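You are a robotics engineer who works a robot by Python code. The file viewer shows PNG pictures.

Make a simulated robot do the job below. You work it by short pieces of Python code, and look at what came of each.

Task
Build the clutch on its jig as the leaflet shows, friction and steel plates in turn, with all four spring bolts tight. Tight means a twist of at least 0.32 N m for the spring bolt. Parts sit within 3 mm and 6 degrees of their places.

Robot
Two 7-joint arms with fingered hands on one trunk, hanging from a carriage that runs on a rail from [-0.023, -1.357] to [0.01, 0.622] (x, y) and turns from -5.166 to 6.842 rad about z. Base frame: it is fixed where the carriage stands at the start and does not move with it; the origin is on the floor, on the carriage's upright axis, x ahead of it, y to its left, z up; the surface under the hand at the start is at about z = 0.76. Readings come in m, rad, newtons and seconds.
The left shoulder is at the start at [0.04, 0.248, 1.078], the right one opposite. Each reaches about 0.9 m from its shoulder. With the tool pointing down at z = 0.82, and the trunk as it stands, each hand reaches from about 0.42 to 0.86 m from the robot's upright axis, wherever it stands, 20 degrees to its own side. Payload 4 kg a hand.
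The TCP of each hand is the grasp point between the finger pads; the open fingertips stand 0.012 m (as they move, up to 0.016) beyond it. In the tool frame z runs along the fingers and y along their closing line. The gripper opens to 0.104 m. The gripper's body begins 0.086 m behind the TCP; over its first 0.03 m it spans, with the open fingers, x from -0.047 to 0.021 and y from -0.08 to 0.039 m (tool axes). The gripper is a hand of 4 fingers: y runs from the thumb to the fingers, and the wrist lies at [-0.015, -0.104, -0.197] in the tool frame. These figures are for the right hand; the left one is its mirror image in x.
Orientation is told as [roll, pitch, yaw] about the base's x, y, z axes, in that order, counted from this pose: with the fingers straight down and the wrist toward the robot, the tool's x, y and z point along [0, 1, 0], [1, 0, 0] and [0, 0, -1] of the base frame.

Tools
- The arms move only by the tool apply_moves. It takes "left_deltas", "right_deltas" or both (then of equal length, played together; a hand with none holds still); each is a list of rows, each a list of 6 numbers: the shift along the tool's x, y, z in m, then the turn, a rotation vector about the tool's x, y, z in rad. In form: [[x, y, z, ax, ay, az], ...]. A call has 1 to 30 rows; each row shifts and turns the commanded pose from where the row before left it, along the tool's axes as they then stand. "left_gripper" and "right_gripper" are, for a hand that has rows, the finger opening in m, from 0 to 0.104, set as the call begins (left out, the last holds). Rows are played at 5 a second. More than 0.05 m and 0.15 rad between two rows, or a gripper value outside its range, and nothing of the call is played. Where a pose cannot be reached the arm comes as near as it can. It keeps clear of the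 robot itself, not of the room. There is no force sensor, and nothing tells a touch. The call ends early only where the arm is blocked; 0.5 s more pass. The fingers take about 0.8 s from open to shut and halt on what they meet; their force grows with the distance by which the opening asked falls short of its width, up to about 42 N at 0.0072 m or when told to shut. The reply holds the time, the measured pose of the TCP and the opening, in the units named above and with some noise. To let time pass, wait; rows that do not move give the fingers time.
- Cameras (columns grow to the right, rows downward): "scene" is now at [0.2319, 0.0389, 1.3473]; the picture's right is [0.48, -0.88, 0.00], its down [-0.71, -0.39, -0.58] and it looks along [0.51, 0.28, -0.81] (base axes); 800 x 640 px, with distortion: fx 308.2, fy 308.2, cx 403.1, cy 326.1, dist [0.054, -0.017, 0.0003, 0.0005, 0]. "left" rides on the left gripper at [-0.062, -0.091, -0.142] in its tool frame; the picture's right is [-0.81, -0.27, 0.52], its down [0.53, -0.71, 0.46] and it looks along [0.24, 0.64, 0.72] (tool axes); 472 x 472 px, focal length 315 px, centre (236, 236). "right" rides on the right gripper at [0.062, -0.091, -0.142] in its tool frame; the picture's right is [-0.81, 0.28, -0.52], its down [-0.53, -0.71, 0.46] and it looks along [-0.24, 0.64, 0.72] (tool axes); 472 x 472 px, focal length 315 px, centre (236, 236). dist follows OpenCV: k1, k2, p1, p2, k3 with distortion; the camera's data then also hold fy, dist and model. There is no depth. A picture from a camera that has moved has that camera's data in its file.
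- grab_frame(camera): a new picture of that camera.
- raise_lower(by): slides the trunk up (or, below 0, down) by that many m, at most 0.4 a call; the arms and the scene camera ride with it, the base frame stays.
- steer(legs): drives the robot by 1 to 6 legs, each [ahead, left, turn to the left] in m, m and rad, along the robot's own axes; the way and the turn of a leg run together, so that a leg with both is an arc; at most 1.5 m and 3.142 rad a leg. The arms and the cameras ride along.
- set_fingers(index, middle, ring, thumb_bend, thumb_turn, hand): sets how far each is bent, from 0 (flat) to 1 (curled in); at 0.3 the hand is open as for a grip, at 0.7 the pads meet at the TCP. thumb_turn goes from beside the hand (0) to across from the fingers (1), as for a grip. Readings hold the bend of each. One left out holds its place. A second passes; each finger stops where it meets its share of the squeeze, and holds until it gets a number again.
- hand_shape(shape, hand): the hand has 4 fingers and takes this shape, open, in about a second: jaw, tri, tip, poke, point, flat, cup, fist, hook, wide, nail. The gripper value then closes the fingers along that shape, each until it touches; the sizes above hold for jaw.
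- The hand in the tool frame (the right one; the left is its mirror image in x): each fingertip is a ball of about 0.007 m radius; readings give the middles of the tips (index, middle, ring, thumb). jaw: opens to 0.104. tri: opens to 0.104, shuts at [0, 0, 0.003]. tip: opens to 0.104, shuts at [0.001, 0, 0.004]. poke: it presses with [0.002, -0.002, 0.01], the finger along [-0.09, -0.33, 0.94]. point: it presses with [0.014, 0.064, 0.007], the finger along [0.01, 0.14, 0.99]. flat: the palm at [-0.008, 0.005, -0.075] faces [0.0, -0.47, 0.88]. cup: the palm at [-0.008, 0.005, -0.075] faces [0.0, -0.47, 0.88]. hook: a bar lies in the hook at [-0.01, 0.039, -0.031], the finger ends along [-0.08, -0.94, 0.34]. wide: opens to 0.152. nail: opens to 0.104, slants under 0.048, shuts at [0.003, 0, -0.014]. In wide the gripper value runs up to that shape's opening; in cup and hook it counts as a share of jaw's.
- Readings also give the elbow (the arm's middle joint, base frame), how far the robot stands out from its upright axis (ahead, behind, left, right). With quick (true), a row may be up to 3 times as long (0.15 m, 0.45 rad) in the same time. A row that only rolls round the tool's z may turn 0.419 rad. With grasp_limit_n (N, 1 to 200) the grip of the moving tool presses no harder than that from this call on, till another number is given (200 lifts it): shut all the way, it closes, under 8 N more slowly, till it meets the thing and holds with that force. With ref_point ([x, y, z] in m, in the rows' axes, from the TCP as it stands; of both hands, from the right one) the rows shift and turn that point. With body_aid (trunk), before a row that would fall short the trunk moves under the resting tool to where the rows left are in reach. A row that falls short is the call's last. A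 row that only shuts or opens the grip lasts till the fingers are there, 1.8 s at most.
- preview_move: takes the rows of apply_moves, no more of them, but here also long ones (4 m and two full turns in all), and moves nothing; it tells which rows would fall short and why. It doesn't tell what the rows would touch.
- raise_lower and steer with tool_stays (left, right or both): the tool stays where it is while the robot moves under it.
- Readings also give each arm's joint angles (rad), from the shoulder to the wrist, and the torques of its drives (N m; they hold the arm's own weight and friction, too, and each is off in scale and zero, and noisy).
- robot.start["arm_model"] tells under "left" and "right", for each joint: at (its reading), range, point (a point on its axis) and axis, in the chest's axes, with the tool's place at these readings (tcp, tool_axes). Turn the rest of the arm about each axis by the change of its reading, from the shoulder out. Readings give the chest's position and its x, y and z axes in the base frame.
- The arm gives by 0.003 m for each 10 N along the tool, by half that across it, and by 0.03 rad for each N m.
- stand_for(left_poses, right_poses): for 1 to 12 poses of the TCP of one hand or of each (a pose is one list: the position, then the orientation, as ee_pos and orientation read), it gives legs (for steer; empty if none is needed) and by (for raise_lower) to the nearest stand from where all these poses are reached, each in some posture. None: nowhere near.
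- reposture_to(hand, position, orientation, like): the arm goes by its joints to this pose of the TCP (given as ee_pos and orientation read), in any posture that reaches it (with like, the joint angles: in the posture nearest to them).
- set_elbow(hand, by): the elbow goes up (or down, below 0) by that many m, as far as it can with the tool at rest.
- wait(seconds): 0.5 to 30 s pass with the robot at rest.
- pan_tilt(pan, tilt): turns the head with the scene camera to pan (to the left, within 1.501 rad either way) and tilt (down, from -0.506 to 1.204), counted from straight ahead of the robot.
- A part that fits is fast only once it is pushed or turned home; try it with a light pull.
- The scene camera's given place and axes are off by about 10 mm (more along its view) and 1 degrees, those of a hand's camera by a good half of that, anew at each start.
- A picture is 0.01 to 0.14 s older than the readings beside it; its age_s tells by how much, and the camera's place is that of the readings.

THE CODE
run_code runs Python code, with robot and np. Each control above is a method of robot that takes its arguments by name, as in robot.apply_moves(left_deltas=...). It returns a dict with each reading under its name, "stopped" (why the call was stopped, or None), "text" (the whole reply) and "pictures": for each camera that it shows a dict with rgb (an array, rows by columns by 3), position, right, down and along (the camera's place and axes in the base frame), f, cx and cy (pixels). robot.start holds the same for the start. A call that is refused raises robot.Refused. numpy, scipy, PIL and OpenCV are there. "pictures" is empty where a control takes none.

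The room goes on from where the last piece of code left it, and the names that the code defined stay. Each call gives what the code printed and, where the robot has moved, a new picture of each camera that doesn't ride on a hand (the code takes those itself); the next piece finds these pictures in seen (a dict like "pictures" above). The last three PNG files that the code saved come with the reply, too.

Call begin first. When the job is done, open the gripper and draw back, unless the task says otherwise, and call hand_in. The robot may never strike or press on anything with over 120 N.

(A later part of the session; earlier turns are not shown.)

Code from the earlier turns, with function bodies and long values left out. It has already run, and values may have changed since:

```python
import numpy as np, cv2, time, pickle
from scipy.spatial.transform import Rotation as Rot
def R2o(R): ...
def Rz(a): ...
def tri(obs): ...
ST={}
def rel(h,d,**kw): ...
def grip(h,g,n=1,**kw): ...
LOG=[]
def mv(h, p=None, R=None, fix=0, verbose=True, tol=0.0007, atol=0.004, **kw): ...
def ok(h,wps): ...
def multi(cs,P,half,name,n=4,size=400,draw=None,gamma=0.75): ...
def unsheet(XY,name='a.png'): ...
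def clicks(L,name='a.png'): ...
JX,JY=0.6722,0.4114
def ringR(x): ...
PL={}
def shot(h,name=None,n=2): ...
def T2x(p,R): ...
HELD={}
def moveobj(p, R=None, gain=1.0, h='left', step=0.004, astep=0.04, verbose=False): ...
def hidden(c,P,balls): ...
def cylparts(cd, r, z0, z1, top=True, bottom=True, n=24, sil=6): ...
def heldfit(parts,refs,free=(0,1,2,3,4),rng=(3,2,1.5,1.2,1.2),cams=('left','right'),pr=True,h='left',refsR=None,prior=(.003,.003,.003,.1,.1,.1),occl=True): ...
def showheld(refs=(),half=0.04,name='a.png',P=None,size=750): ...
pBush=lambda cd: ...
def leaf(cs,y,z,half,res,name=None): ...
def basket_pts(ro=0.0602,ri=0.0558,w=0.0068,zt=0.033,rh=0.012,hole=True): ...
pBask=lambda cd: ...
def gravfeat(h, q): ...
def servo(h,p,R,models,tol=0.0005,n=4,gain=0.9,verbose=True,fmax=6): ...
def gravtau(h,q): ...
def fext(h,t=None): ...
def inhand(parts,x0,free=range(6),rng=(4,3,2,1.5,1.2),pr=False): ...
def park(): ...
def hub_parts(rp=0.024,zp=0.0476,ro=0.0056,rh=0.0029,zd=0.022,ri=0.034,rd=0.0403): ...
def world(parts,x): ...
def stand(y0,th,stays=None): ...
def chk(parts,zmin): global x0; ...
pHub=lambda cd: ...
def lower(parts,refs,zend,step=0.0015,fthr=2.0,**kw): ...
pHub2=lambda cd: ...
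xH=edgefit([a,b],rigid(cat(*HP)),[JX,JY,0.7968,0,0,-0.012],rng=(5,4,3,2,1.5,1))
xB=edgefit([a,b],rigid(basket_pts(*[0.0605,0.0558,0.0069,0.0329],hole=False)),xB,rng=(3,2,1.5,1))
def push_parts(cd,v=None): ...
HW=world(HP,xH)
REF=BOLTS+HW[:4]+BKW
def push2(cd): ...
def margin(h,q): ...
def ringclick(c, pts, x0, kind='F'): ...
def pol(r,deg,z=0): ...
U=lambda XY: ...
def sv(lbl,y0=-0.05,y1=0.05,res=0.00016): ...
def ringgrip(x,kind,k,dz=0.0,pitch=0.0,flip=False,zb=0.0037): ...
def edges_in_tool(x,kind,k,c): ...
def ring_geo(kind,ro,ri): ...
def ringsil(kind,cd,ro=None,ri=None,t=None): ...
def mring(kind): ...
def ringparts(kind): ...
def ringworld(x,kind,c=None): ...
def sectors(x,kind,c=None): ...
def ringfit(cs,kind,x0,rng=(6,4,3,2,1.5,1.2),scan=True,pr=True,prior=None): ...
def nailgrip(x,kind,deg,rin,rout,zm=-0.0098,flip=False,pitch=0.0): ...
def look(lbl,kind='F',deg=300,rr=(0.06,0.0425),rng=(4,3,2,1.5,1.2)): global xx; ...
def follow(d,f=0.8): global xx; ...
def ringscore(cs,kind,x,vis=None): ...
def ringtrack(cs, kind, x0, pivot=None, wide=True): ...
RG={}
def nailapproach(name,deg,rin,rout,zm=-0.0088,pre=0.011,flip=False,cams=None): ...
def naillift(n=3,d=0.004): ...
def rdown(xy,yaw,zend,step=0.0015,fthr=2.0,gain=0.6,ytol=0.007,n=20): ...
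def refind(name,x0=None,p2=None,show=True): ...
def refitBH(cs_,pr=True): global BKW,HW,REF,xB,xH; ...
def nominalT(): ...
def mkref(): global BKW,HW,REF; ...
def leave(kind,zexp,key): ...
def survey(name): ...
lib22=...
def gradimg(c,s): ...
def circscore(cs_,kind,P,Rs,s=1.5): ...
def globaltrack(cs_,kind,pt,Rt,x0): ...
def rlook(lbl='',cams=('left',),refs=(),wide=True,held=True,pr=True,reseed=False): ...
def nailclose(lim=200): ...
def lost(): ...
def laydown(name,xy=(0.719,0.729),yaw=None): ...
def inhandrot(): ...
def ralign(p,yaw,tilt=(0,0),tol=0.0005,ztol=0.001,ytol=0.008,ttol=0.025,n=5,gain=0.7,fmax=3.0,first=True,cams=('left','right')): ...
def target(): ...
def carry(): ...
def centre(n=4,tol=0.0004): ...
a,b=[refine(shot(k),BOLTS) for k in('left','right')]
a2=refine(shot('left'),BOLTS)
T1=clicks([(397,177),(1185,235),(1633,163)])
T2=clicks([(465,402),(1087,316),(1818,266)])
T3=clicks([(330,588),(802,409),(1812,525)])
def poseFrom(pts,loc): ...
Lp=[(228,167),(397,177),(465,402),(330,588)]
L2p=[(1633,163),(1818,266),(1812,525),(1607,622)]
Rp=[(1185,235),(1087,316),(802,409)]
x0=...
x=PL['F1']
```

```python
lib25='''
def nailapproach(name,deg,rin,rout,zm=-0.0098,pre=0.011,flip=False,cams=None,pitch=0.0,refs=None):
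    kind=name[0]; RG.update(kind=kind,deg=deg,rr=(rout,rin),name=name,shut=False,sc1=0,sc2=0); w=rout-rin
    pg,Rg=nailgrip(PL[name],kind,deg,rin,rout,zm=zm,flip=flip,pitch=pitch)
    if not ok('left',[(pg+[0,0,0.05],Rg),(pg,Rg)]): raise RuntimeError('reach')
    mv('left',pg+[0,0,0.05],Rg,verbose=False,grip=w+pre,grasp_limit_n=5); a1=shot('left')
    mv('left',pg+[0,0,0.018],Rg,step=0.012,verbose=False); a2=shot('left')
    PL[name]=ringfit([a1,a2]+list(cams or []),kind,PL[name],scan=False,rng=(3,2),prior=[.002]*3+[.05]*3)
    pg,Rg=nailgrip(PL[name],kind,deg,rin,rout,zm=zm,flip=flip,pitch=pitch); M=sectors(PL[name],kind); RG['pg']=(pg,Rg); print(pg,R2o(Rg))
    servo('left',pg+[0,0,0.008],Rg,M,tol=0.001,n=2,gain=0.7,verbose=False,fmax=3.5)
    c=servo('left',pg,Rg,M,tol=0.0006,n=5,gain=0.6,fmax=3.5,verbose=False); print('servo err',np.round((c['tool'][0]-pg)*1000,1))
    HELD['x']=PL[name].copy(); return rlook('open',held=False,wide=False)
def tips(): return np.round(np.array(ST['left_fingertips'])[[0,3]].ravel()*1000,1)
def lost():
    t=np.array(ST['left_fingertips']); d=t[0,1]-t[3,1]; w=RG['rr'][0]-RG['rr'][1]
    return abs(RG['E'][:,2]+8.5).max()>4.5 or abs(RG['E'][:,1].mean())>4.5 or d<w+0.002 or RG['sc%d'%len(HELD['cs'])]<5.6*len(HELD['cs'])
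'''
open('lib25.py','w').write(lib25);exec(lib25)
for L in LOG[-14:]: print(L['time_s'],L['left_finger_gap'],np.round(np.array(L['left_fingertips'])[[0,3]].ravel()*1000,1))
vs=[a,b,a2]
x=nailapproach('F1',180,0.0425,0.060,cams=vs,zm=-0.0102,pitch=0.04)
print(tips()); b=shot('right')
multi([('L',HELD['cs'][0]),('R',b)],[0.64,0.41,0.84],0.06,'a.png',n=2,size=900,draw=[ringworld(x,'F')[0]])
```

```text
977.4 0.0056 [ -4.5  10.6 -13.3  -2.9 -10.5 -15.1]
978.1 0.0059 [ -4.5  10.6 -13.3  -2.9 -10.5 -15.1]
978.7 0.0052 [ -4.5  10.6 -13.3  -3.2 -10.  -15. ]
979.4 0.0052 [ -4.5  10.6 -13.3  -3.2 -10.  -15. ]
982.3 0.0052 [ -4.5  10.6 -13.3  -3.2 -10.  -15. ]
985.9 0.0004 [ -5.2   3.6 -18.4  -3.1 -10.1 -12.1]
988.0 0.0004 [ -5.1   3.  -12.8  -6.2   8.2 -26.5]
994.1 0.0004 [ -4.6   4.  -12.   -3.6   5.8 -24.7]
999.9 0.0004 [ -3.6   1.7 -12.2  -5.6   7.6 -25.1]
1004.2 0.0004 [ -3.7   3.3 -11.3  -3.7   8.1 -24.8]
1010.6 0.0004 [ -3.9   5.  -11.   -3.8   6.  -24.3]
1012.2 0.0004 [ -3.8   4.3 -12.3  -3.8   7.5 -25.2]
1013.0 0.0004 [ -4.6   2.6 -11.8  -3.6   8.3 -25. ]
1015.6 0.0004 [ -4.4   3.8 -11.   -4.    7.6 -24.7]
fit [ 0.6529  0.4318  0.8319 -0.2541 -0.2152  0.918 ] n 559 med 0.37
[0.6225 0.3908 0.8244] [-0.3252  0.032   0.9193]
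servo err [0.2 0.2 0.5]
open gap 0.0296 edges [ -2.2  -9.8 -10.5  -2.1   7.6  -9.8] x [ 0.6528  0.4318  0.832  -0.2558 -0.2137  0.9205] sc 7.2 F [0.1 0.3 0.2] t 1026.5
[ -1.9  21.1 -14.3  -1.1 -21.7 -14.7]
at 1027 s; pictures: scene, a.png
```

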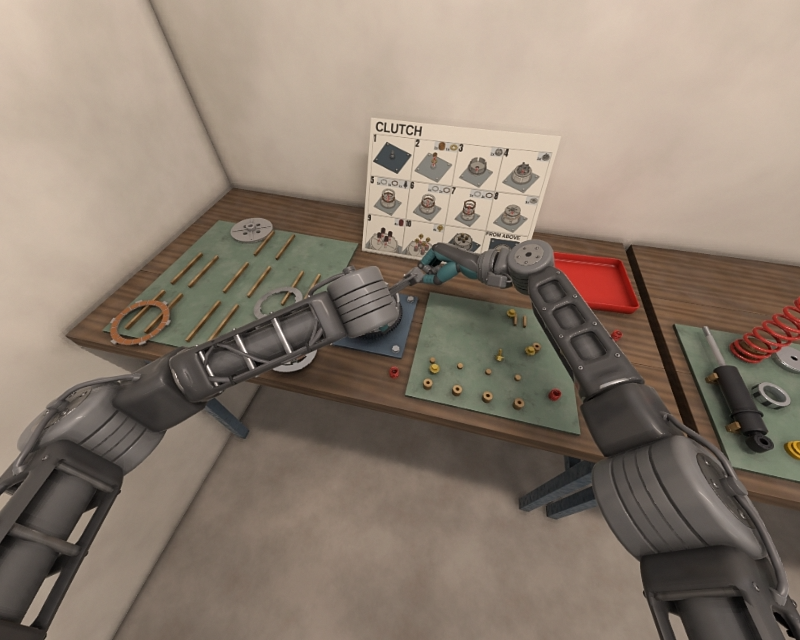

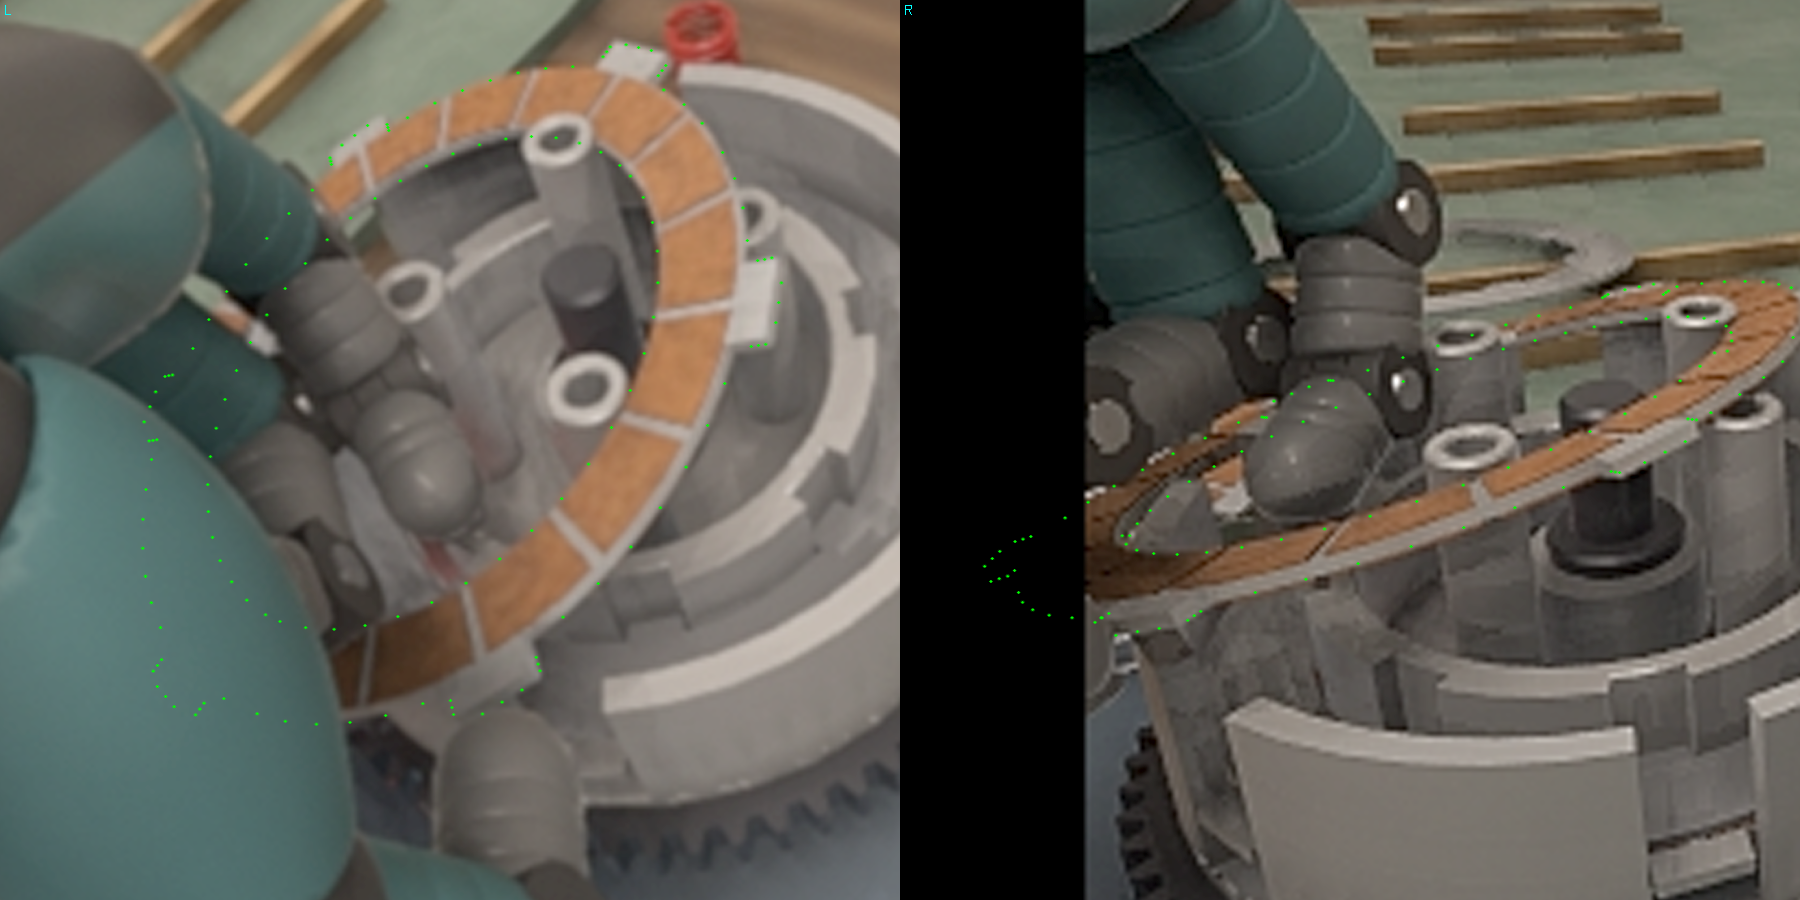

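```python
def nailclose(lim=20):
    w=RG['rr'][0]-RG['rr'][1]; RG['shut']=False
    for g,l in ((w+0.0025,5),(w-0.0025,5),(w-0.0065,5),(max(0,w-0.0105),7),(0,12),(0,lim)):
        grip('left',g,n=2,verbose=False,grasp_limit_n=l); RG['shut']=g<w-0.005; x=rlook('%.4f'%g,wide=True); print('     tips',tips())
    return x
x=nailclose(20); b=shot('right'); print(inhandrot(),lost())
multi([('L',HELD['cs'][0]),('R',b)],[0.64,0.41,0.84],0.06,'a.png',n=2,size=900,draw=[ringworld(x,'F')[0]])
```

```text
0.0200 gap 0.0198 edges [ -2.6 -10.2 -11.3  -2.4   7.3 -10.5] x [ 0.6525  0.4317  0.8326 -0.2529 -0.204   0.9226] sc 7.1 F [ 0.3 -0.3 -0.2] t 1028.1
     tips [ -2.5  16.2 -13.8  -1.6 -18.  -13.5]
0.0150 gap 0.0145 edges [ -2.7  -9.7 -11.   -2.6   7.7 -10.3] x [ 0.6532  0.4317  0.8328 -0.2479 -0.2066  0.9178] sc 7.4 F [ 0.  -0.2  0.1] t 1029.4
     tips [ -2.5  14.5 -12.7  -1.8 -16.1 -15. ]
0.0110 gap 0.0122 edges [ -2.7  -9.3  -9.9  -2.6   8.2 -10. ] x [ 0.6531  0.4322  0.8341 -0.2063 -0.2199  0.9255] sc 7.4 F [ 0.6 -0.8 -0.2] t 1030.5
     tips [ -3.3  13.  -13.6  -2.  -14.5 -14.9]
0.0070 gap 0.0117 edges [-2.4 -8.5 -8.7 -2.4  9.  -8.9] x [ 0.6536  0.4327  0.8331 -0.2071 -0.2267  0.9226] sc 7.5 F [ 0.3 -0.5 -0.1] t 1031.1
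     tips [ -3.3  13.  -13.6  -2.  -14.5 -14.9]
0.0000* gap 0.0106 edges [-1.8 -7.4 -6.4 -3.5  9.8 -9.2] x [ 0.6563  0.4313  0.841  -0.0116 -0.2391  0.8584] sc 7.5 F [ 0.5  0.1 -0.5] t 1031.8
     tips [ -3.8  11.5 -13.7  -2.6 -13.2 -15.2]
0.0000* gap 0.0072 edges [-1.3 -8.3 -2.2 -3.   8.2 -7.6] x [ 0.6528  0.43    0.8455 -0.0463 -0.5125  0.8509] sc 6.3 F [ 0.4  0.1 -0.7] t 1032.7
     tips [ -4.3   9.2 -16.8  -1.9 -14.2 -12.9]
[-0.308 -0.107  0.12 ] True
at 1033 s; pictures: scene, a.png
```

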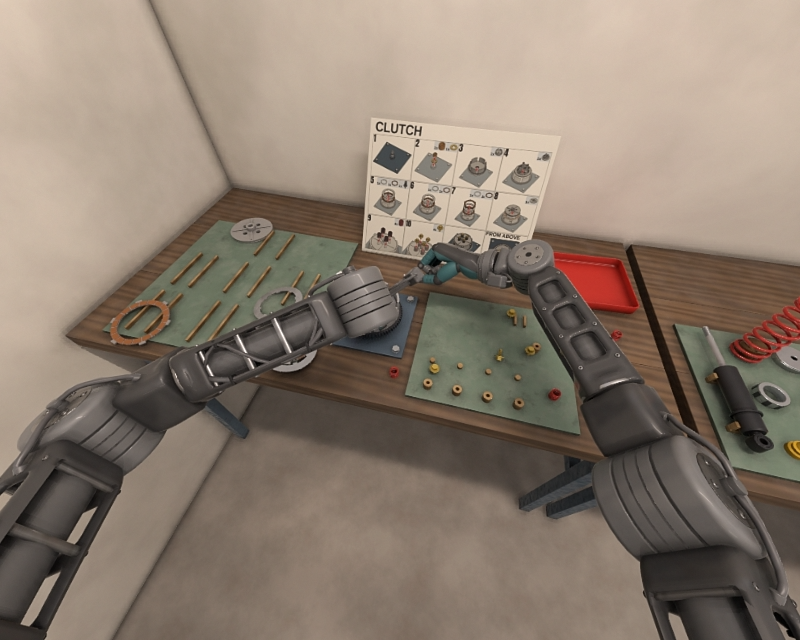

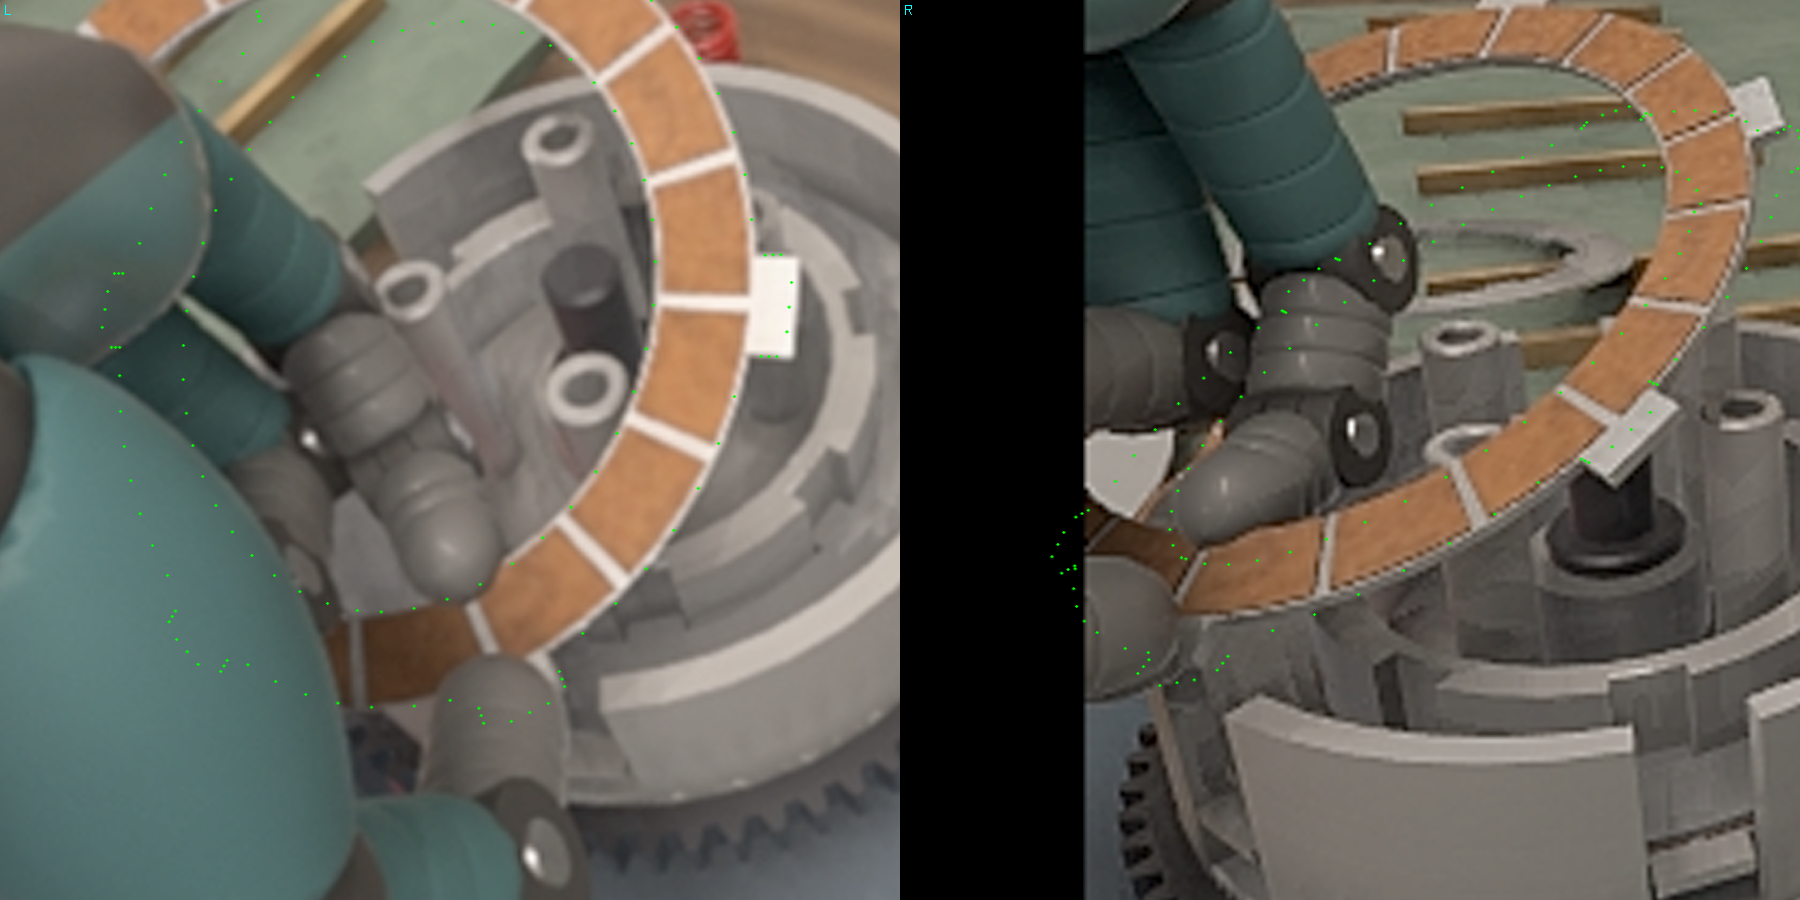

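```python
lib22b=lib22.replace("np.arange(-0.3,0.31,0.03),np.arange(-0.3,0.31,0.04)","np.arange(-0.63,0.37,0.035),np.arange(-0.32,0.33,0.04)").split('def nailclose')[0]
exec(lib22b); open('lib22b.py','w').write(lib22b)
grip('left',0.0,n=2,verbose=False,grasp_limit_n=9); print(tips())
x=rlook('9N',cams=('left','right'),reseed=True); print(inhandrot(),lost())
showheld(half=0.08,size=900)
```

```text
[ -3.8  12.  -12.7  -2.7 -13.  -15. ]
9N* gap 0.0093 edges [-2.7 -8.4 -7.7 -3.2  9.1 -9.1] x [ 0.6546  0.4322  0.837  -0.1212 -0.2319  0.9042] sc 15.4 F [ 0.4 -0.4  0. ] t 1033.5
[-0.079  0.064  0.027] False
at 1034 s; pictures: scene, a.png
```

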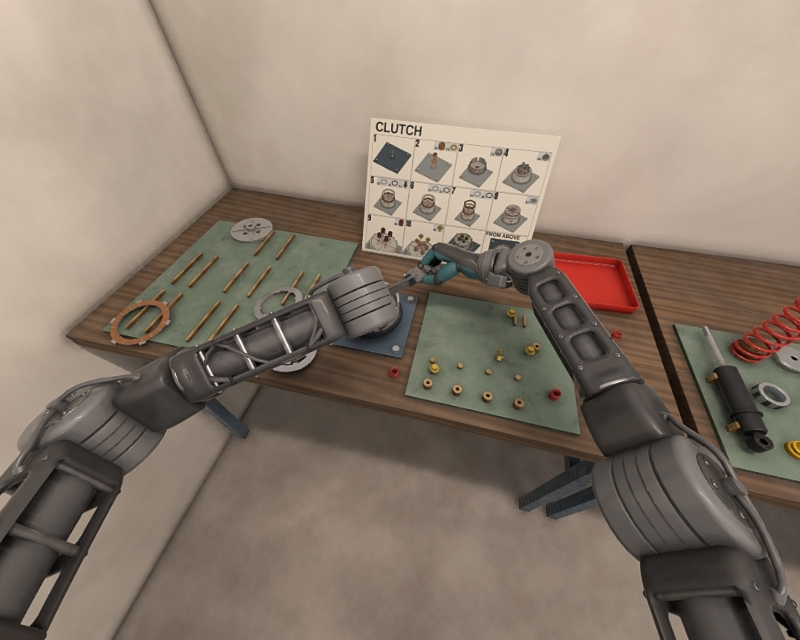

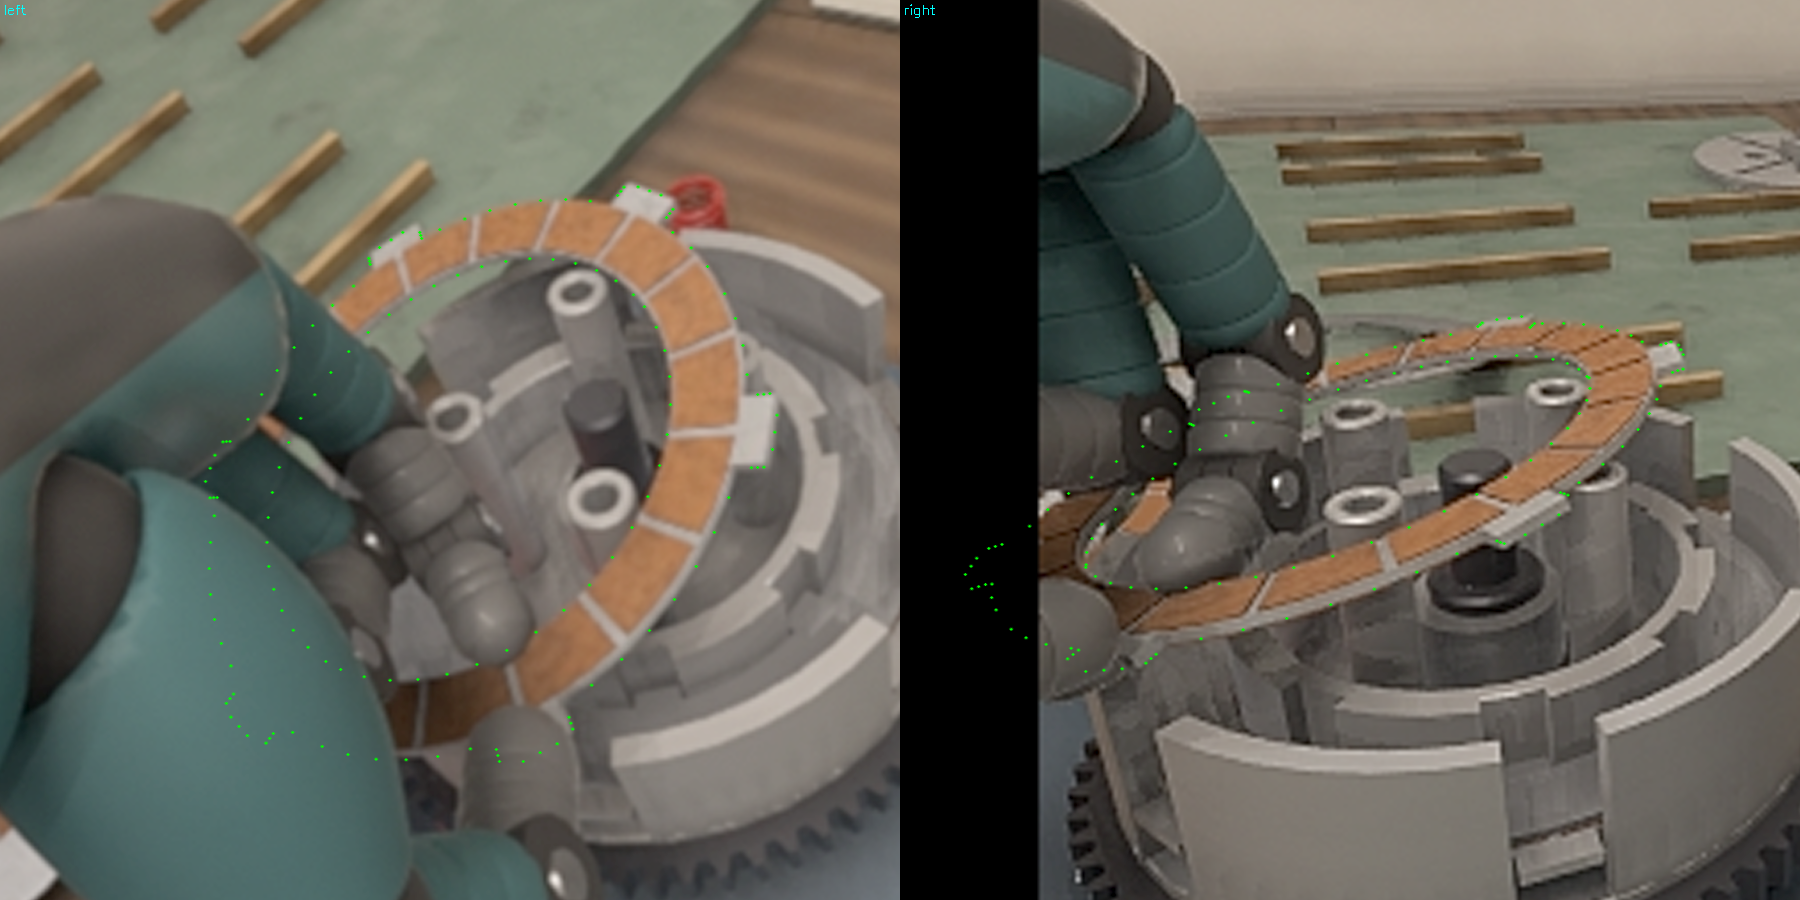

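```python
def chk2(lbl,**kw):
    x=rlook(lbl,cams=('left','right'),**kw); print('     ',inhandrot(),tips())
    if lost(): raise RuntimeError('plate lost')
    return x
rel('left',[0,0,0.012],step=0.004,verbose=False); chk2('up')
rel('left',[0,0,0.025],step=0.006,verbose=False); x=chk2('up')
moveobj([0.668,0.418,0.872],Rz(x[5]-0.5),step=0.006,astep=0.08); x=chk2('lvl')
for yaw in (-0.3,-1.0,xB[5]-np.pi):
    moveobj([0.672,0.413,0.872],Rz(yaw),step=0.008,astep=0.1); x=chk2('turn',refs=REF)
print(ST['left_joint angles'])
showheld(REF,half=0.085,P=[JX,JY,0.85],size=900)
```

```text
up gap 0.0103 edges [-2.5 -8.2 -8.4 -2.9  9.3 -8.3] x [ 0.656   0.4322  0.8442 -0.1424 -0.1217  0.8921] sc 15.8 F [ 0.6 -0.  -0.9] t 1034.6
      [0.005 0.137 0.025] [ -3.8  12.  -12.7  -3.6 -12.8 -16.5]
up gap 0.0102 edges [-1.9 -8.  -7.1 -3.1  9.4 -8.6] x [ 0.6556  0.433   0.8738 -0.0642 -0.1832  0.8709] sc 13.9 F [ 0.  -0.3  0.1] t 1036.1
      [-0.092  0.139  0.063] [ -3.1  12.1 -13.2  -2.  -13.8 -14.6]
lvl gap 0.0102 edges [-1.6 -7.5 -6.2 -2.8  9.9 -7.7] x [ 0.6684  0.4178  0.8709 -0.0144 -0.0025  0.3734] sc 14.4 F [ 1.3 -0.3 -1.2] t 1038.0
      [-0.087  0.128  0.064] [ -3.1  12.1 -13.2  -2.  -13.8 -14.6]
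turn gap 0.0102 edges [-1.6 -7.4 -6.5 -2.9 10.  -8.4] x [ 0.672   0.4126  0.8741  0.0088 -0.0303 -0.3093] sc 14.9 F [-0.2  0.1 -0. ] t 1039.8
      [-0.116  0.141  0.068] [ -3.1  12.1 -13.2  -2.  -13.8 -14.6]
turn gap 0.0102 edges [-1.9 -7.4 -6.9 -3.2  9.9 -8.9] x [ 0.6712  0.4126  0.8731 -0.0011 -0.0037 -0.9979] sc 15.4 F [ 0.2 -0.  -0.7] t 1041.6
      [-0.116  0.143  0.069] [ -2.8  12.4 -14.4  -2.  -13.8 -14.6]
turn gap 0.0102 edges [-1.7 -7.6 -7.2 -3.   9.7 -9.2] x [ 0.6743  0.4116  0.8709 -0.0024  0.0026 -1.5926] sc 17.1 F [-0.5 -0.3  0. ] t 1043.2
      [-0.119  0.144  0.069] [ -2.8  12.4 -14.4  -2.  -13.8 -14.6]
[1.522, 0.23, -0.942, 0.384, 1.524, -1.773, -1.292]
at 1043 s; pictures: scene, a.png
```

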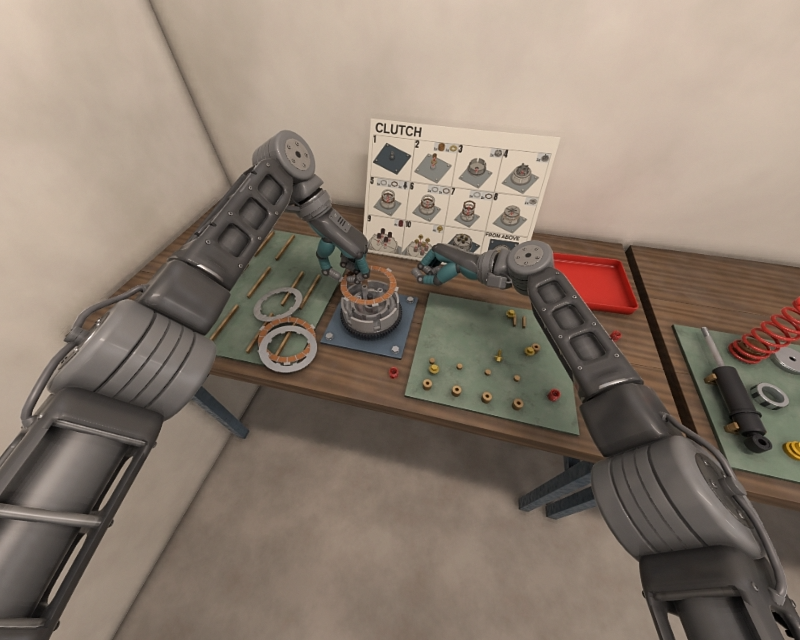

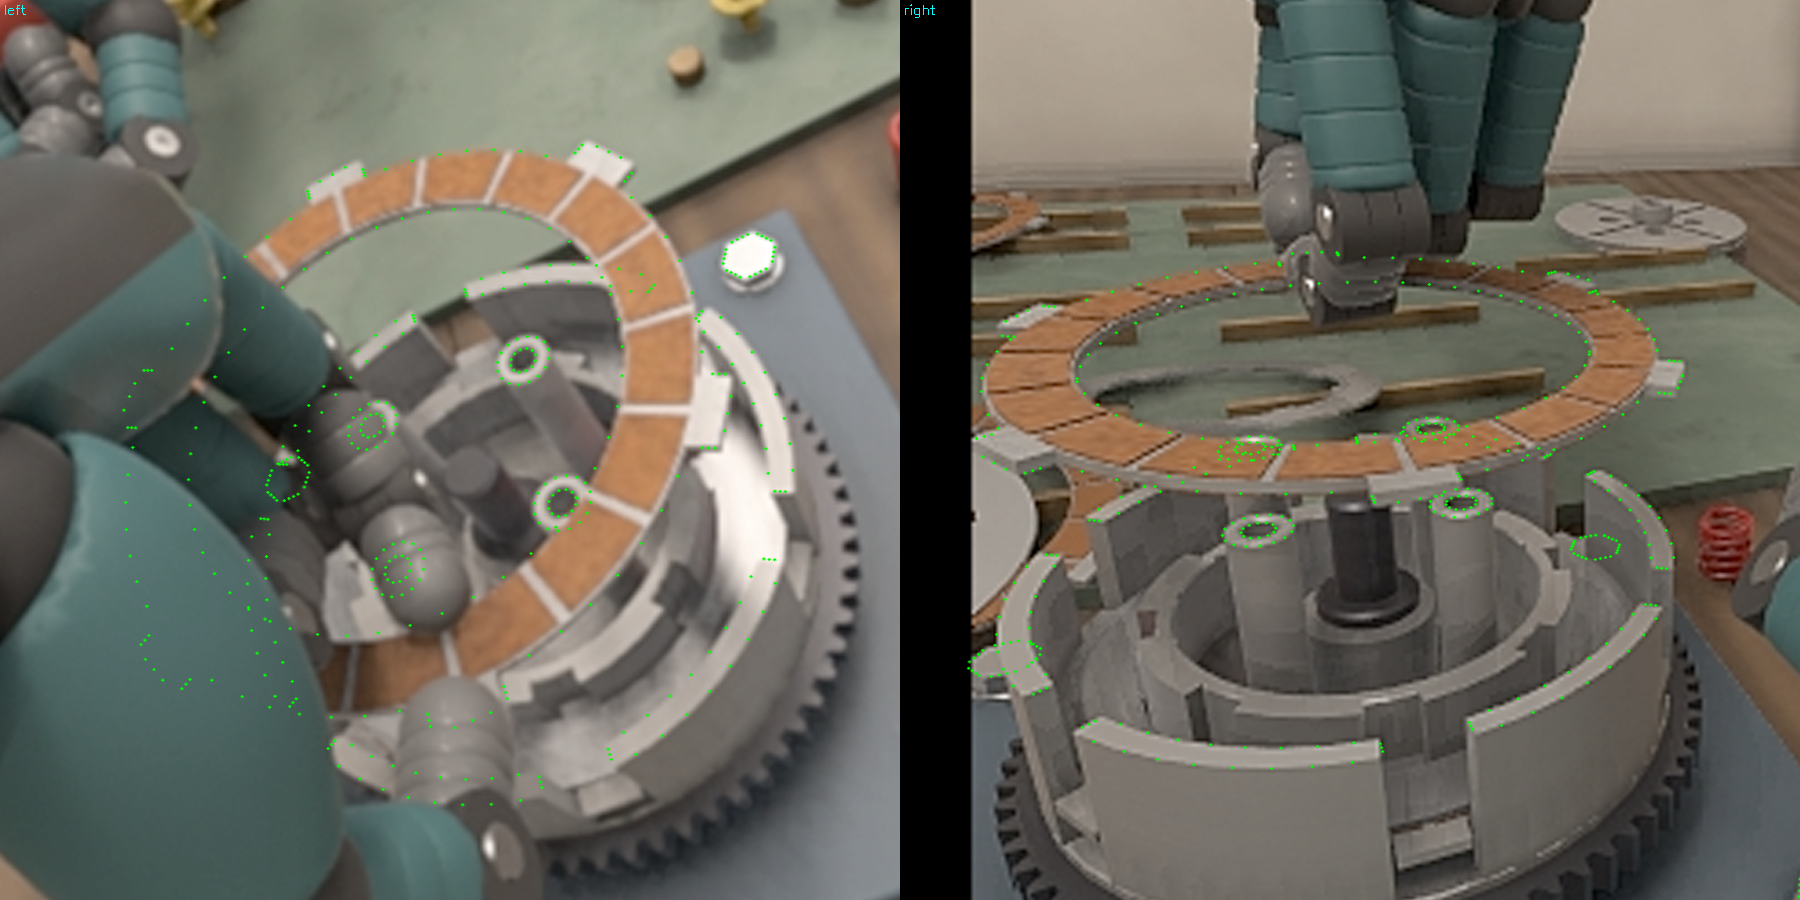

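```python
def target():
    k=RG['kind']; x=xB if k=='F' else xH
    want=np.pi if RG.get('side','A')=='A' else np.pi/2          # direction of the pinch from the axis
    return np.array(x[:2]),x[5]+want-np.radians(RG['deg'])-(np.pi/2 if k=='F' else 0)
RG['side']='B'; xy,yaw=target(); print(xy,yaw)
tl=(0.08,0.0)
ralign([*xy,0.858],yaw,tilt=tl,tol=0.002,ztol=0.004,ytol=0.02,n=2,first=False); print(ST['left_joint angles'])
ralign([*xy,0.841],yaw,tilt=tl,tol=0.001,ztol=0.002,ytol=0.012,n=3,first=False)
showheld(REF,half=0.075,P=[JX,JY,0.83],size=950)
```

```text
[0.6729 0.4114] -1.5966141988907507
al gap 0.0102 edges [-1.5 -7.7 -6.8 -2.9  9.7 -8.8] x [ 0.6727  0.4126  0.8585  0.0815  0.0054 -1.5968] sc 17.6 F [-0.  -0.3 -0.7] t 1044.1
[1.51, 0.236, -0.977, 0.442, 1.478, -1.77, -1.257]
al gap 0.0102 edges [-1.6 -7.6 -7.2 -3.   9.7 -9.2] x [ 0.6728  0.4112  0.8405  0.0816  0.0035 -1.5969] sc 18.0 F [-0.4  0.3 -0.5] t 1045.2
at 1045 s; pictures: scene, a.png
```

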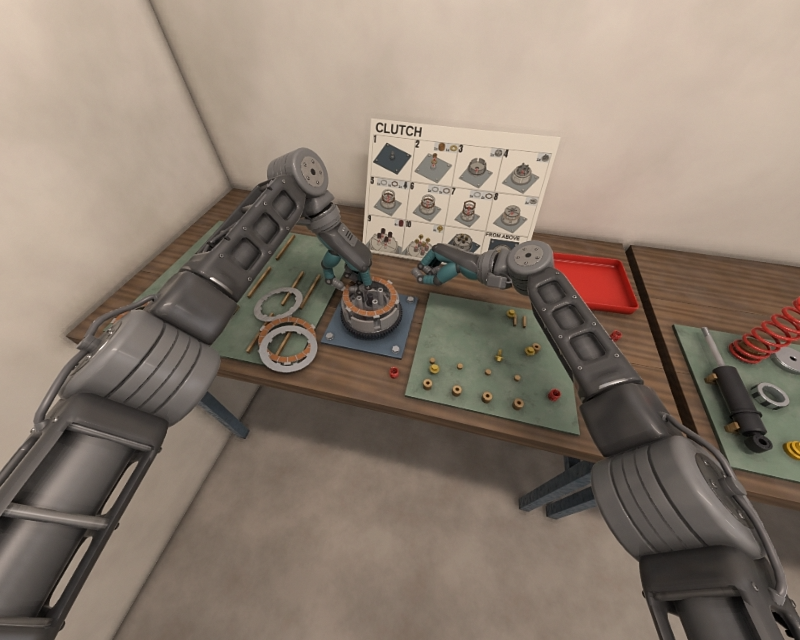

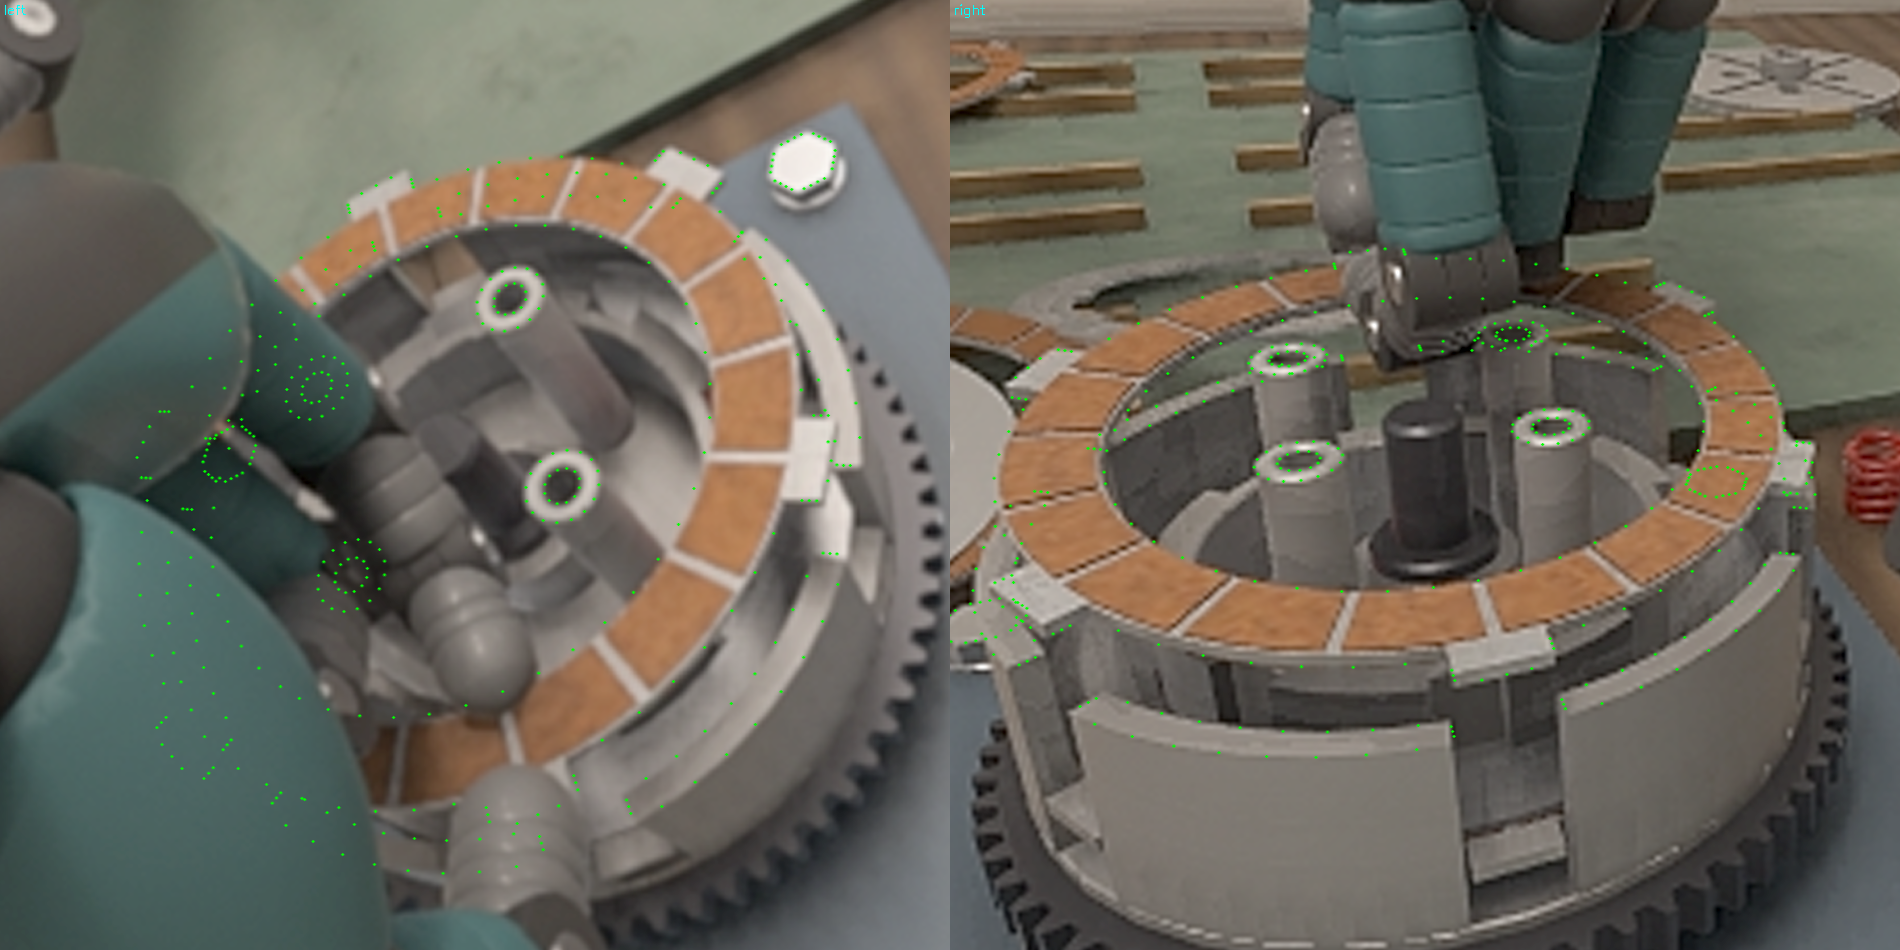

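```python
print(rdown(xy,yaw,0.8275)); print(centre(),inhandrot(),tips())
showheld(REF,half=0.075,P=[JX,JY,0.83],size=950)
```

```text
dn gap 0.0102 edges [-1.4 -7.9 -7.4 -2.8  9.4 -9.4] x [ 0.6728  0.4124  0.839   0.0819  0.0066 -1.5995] sc 17.7 F [-0.3  0.3  0.2] t 1045.9
dn gap 0.0102 edges [-1.3 -7.1 -6.8 -2.7 10.2 -8.8] x [ 0.6729  0.4109  0.8389  0.0804  0.0062 -1.5988] sc 18.2 F [-0.5 -0.  -0.5] t 1046.3
dn gap 0.0102 edges [-1.4 -7.5 -7.2 -2.8  9.8 -9.2] x [ 0.6721  0.411   0.8375  0.0825  0.0047 -1.5979] sc 18.2 F [-0.5  0.3 -0.9] t 1046.8
dn gap 0.0102 edges [-1.7 -7.5 -7.2 -3.1  9.8 -9.2] x [ 0.6726  0.4101  0.8369  0.0818  0.0033 -1.5975] sc 17.8 F [ 0.1  0.4 -0.4] t 1047.5
dn gap 0.0102 edges [-1.6 -7.5 -7.2 -3.   9.8 -9.3] x [ 0.6731  0.4117  0.8368  0.0803  0.0058 -1.599 ] sc 17.8 F [-0.7 -0.1 -0.4] t 1047.9
dn gap 0.0102 edges [-1.5 -7.8 -7.6 -2.9  9.5 -9.6] x [ 0.6723  0.4121  0.8352  0.0816  0.0046 -1.5995] sc 17.5 F [-0.6  0.1 -0.9] t 1048.6
dn gap 0.0102 edges [-1.5 -7.6 -7.3 -2.9  9.7 -9.3] x [ 0.6728  0.411   0.8349  0.0795  0.0038 -1.6004] sc 17.9 F [-0.7  1.   1.3] t 1048.9
dn gap 0.0103 edges [-1.5 -8.1 -7.5 -2.9  9.2 -9.6] x [ 0.6735  0.4113  0.834   0.075   0.0037 -1.6005] sc 17.7 F [-1.4  1.   4.2] t 1049.5
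force
c gap 0.0103 edges [-1.6 -8.1 -7.5 -3.   9.3 -9.5] x [ 0.6733  0.4116  0.8338  0.0743 -0.0005 -1.5995] sc 18.1 F [-0.4  0.7  3.5] t 1050.0
c gap 0.0103 edges [-1.7 -8.2 -7.5 -3.1  9.1 -9.6] x [ 0.6729  0.4119  0.8339  0.076   0.0021 -1.5977] sc 18.0 F [0.5 0.4 2.5] t 1050.4
c gap 0.0103 edges [-1.4 -7.6 -7.2 -2.8  9.7 -9.3] x [ 0.6725  0.4116  0.8341  0.0775  0.0017 -1.5998] sc 17.9 F [0.6 1.  2. ] t 1051.1
c gap 0.0103 edges [-1.7 -8.  -7.5 -3.1  9.3 -9.6] x [ 0.6725  0.4114  0.8342  0.0786  0.0048 -1.5957] sc 17.8 F [-0.2  1.4  1. ] t 1051.4
True [-0.122  0.14   0.071] [ -2.8  12.4 -14.4  -2.  -13.8 -14.6]
at 1051 s; pictures: scene, a.png
```

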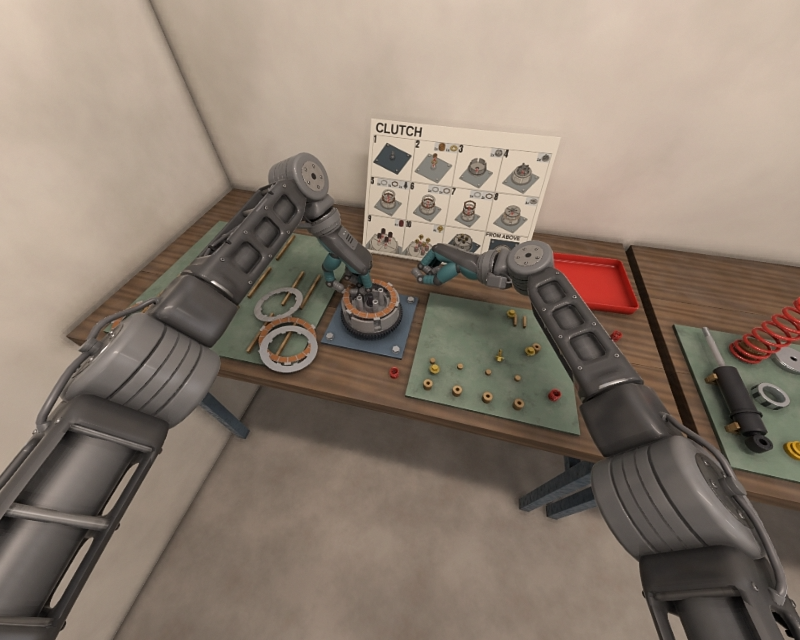

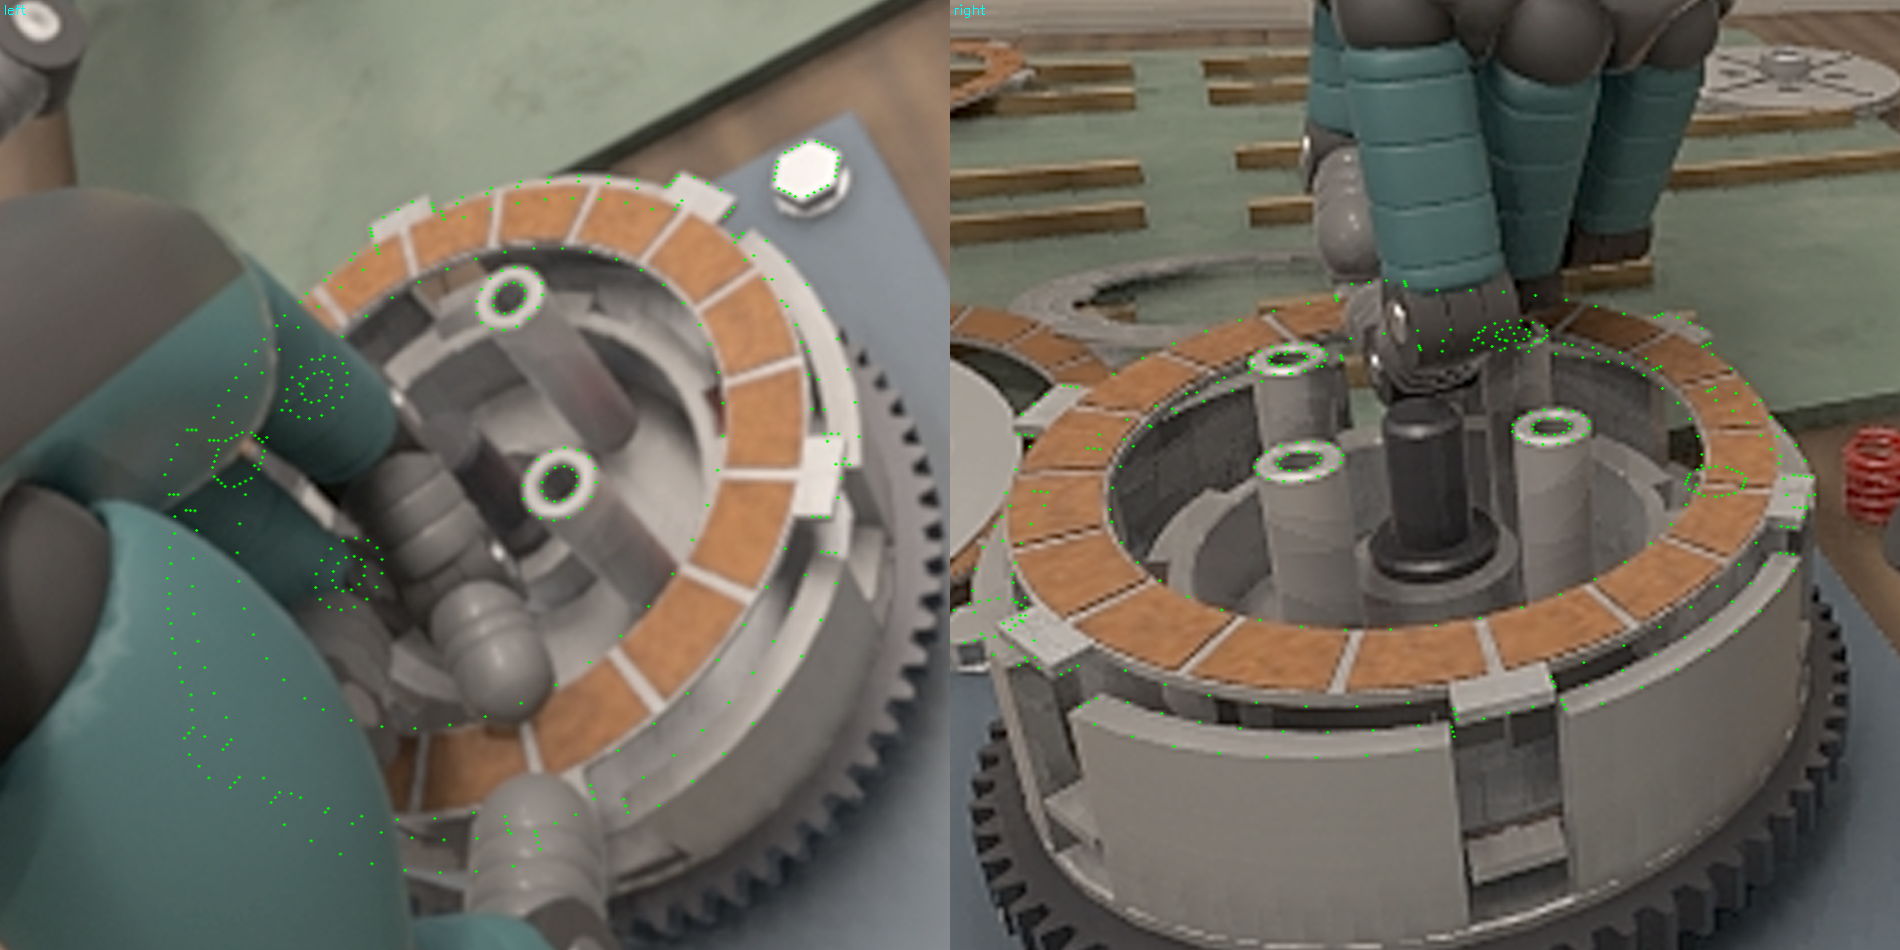

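```python
for l in (6,4,2.5):
    grip('left',0.0,n=2,verbose=False,grasp_limit_n=l); x=rlook('lim %.1f'%l,cams=('left','right'),refs=REF); print(tips())
    if x[3]>0.14 or lost(): break
showheld(REF,half=0.075,P=[JX,JY,0.83],size=950)
```

```text
lim 6.0 gap 0.0104 edges [-1.6 -8.1 -7.5 -3.   9.2 -9.9] x [ 0.6727  0.4113  0.8354  0.0605  0.0021 -1.5945] sc 18.1 F [-0.5  1.3  0.4] t 1052.3
[ -2.8  12.4 -14.4  -2.  -13.8 -14.6]
lim 4.0 gap 0.0106 edges [-1.7 -7.2 -6.9 -2.8 10.1 -9.3] x [ 0.6736  0.4117  0.8357  0.0621 -0.0047 -1.5776] sc 18.2 F [-0.6  2.4  1.7] t 1053.1
[ -2.8  12.4 -14.4  -3.2 -13.  -14.5]
lim 2.5 gap 0.0107 edges [-1.5 -7.9 -8.3 -2.7  9.5 -8.8] x [ 0.6731  0.413   0.8311  0.1616 -0.0108 -1.5959] sc 17.6 F [-1.   3.   2.5] t 1054.0
[ -3.2  12.8 -13.7  -3.2 -13.  -14.5]
at 1054 s; pictures: scene, a.png
```

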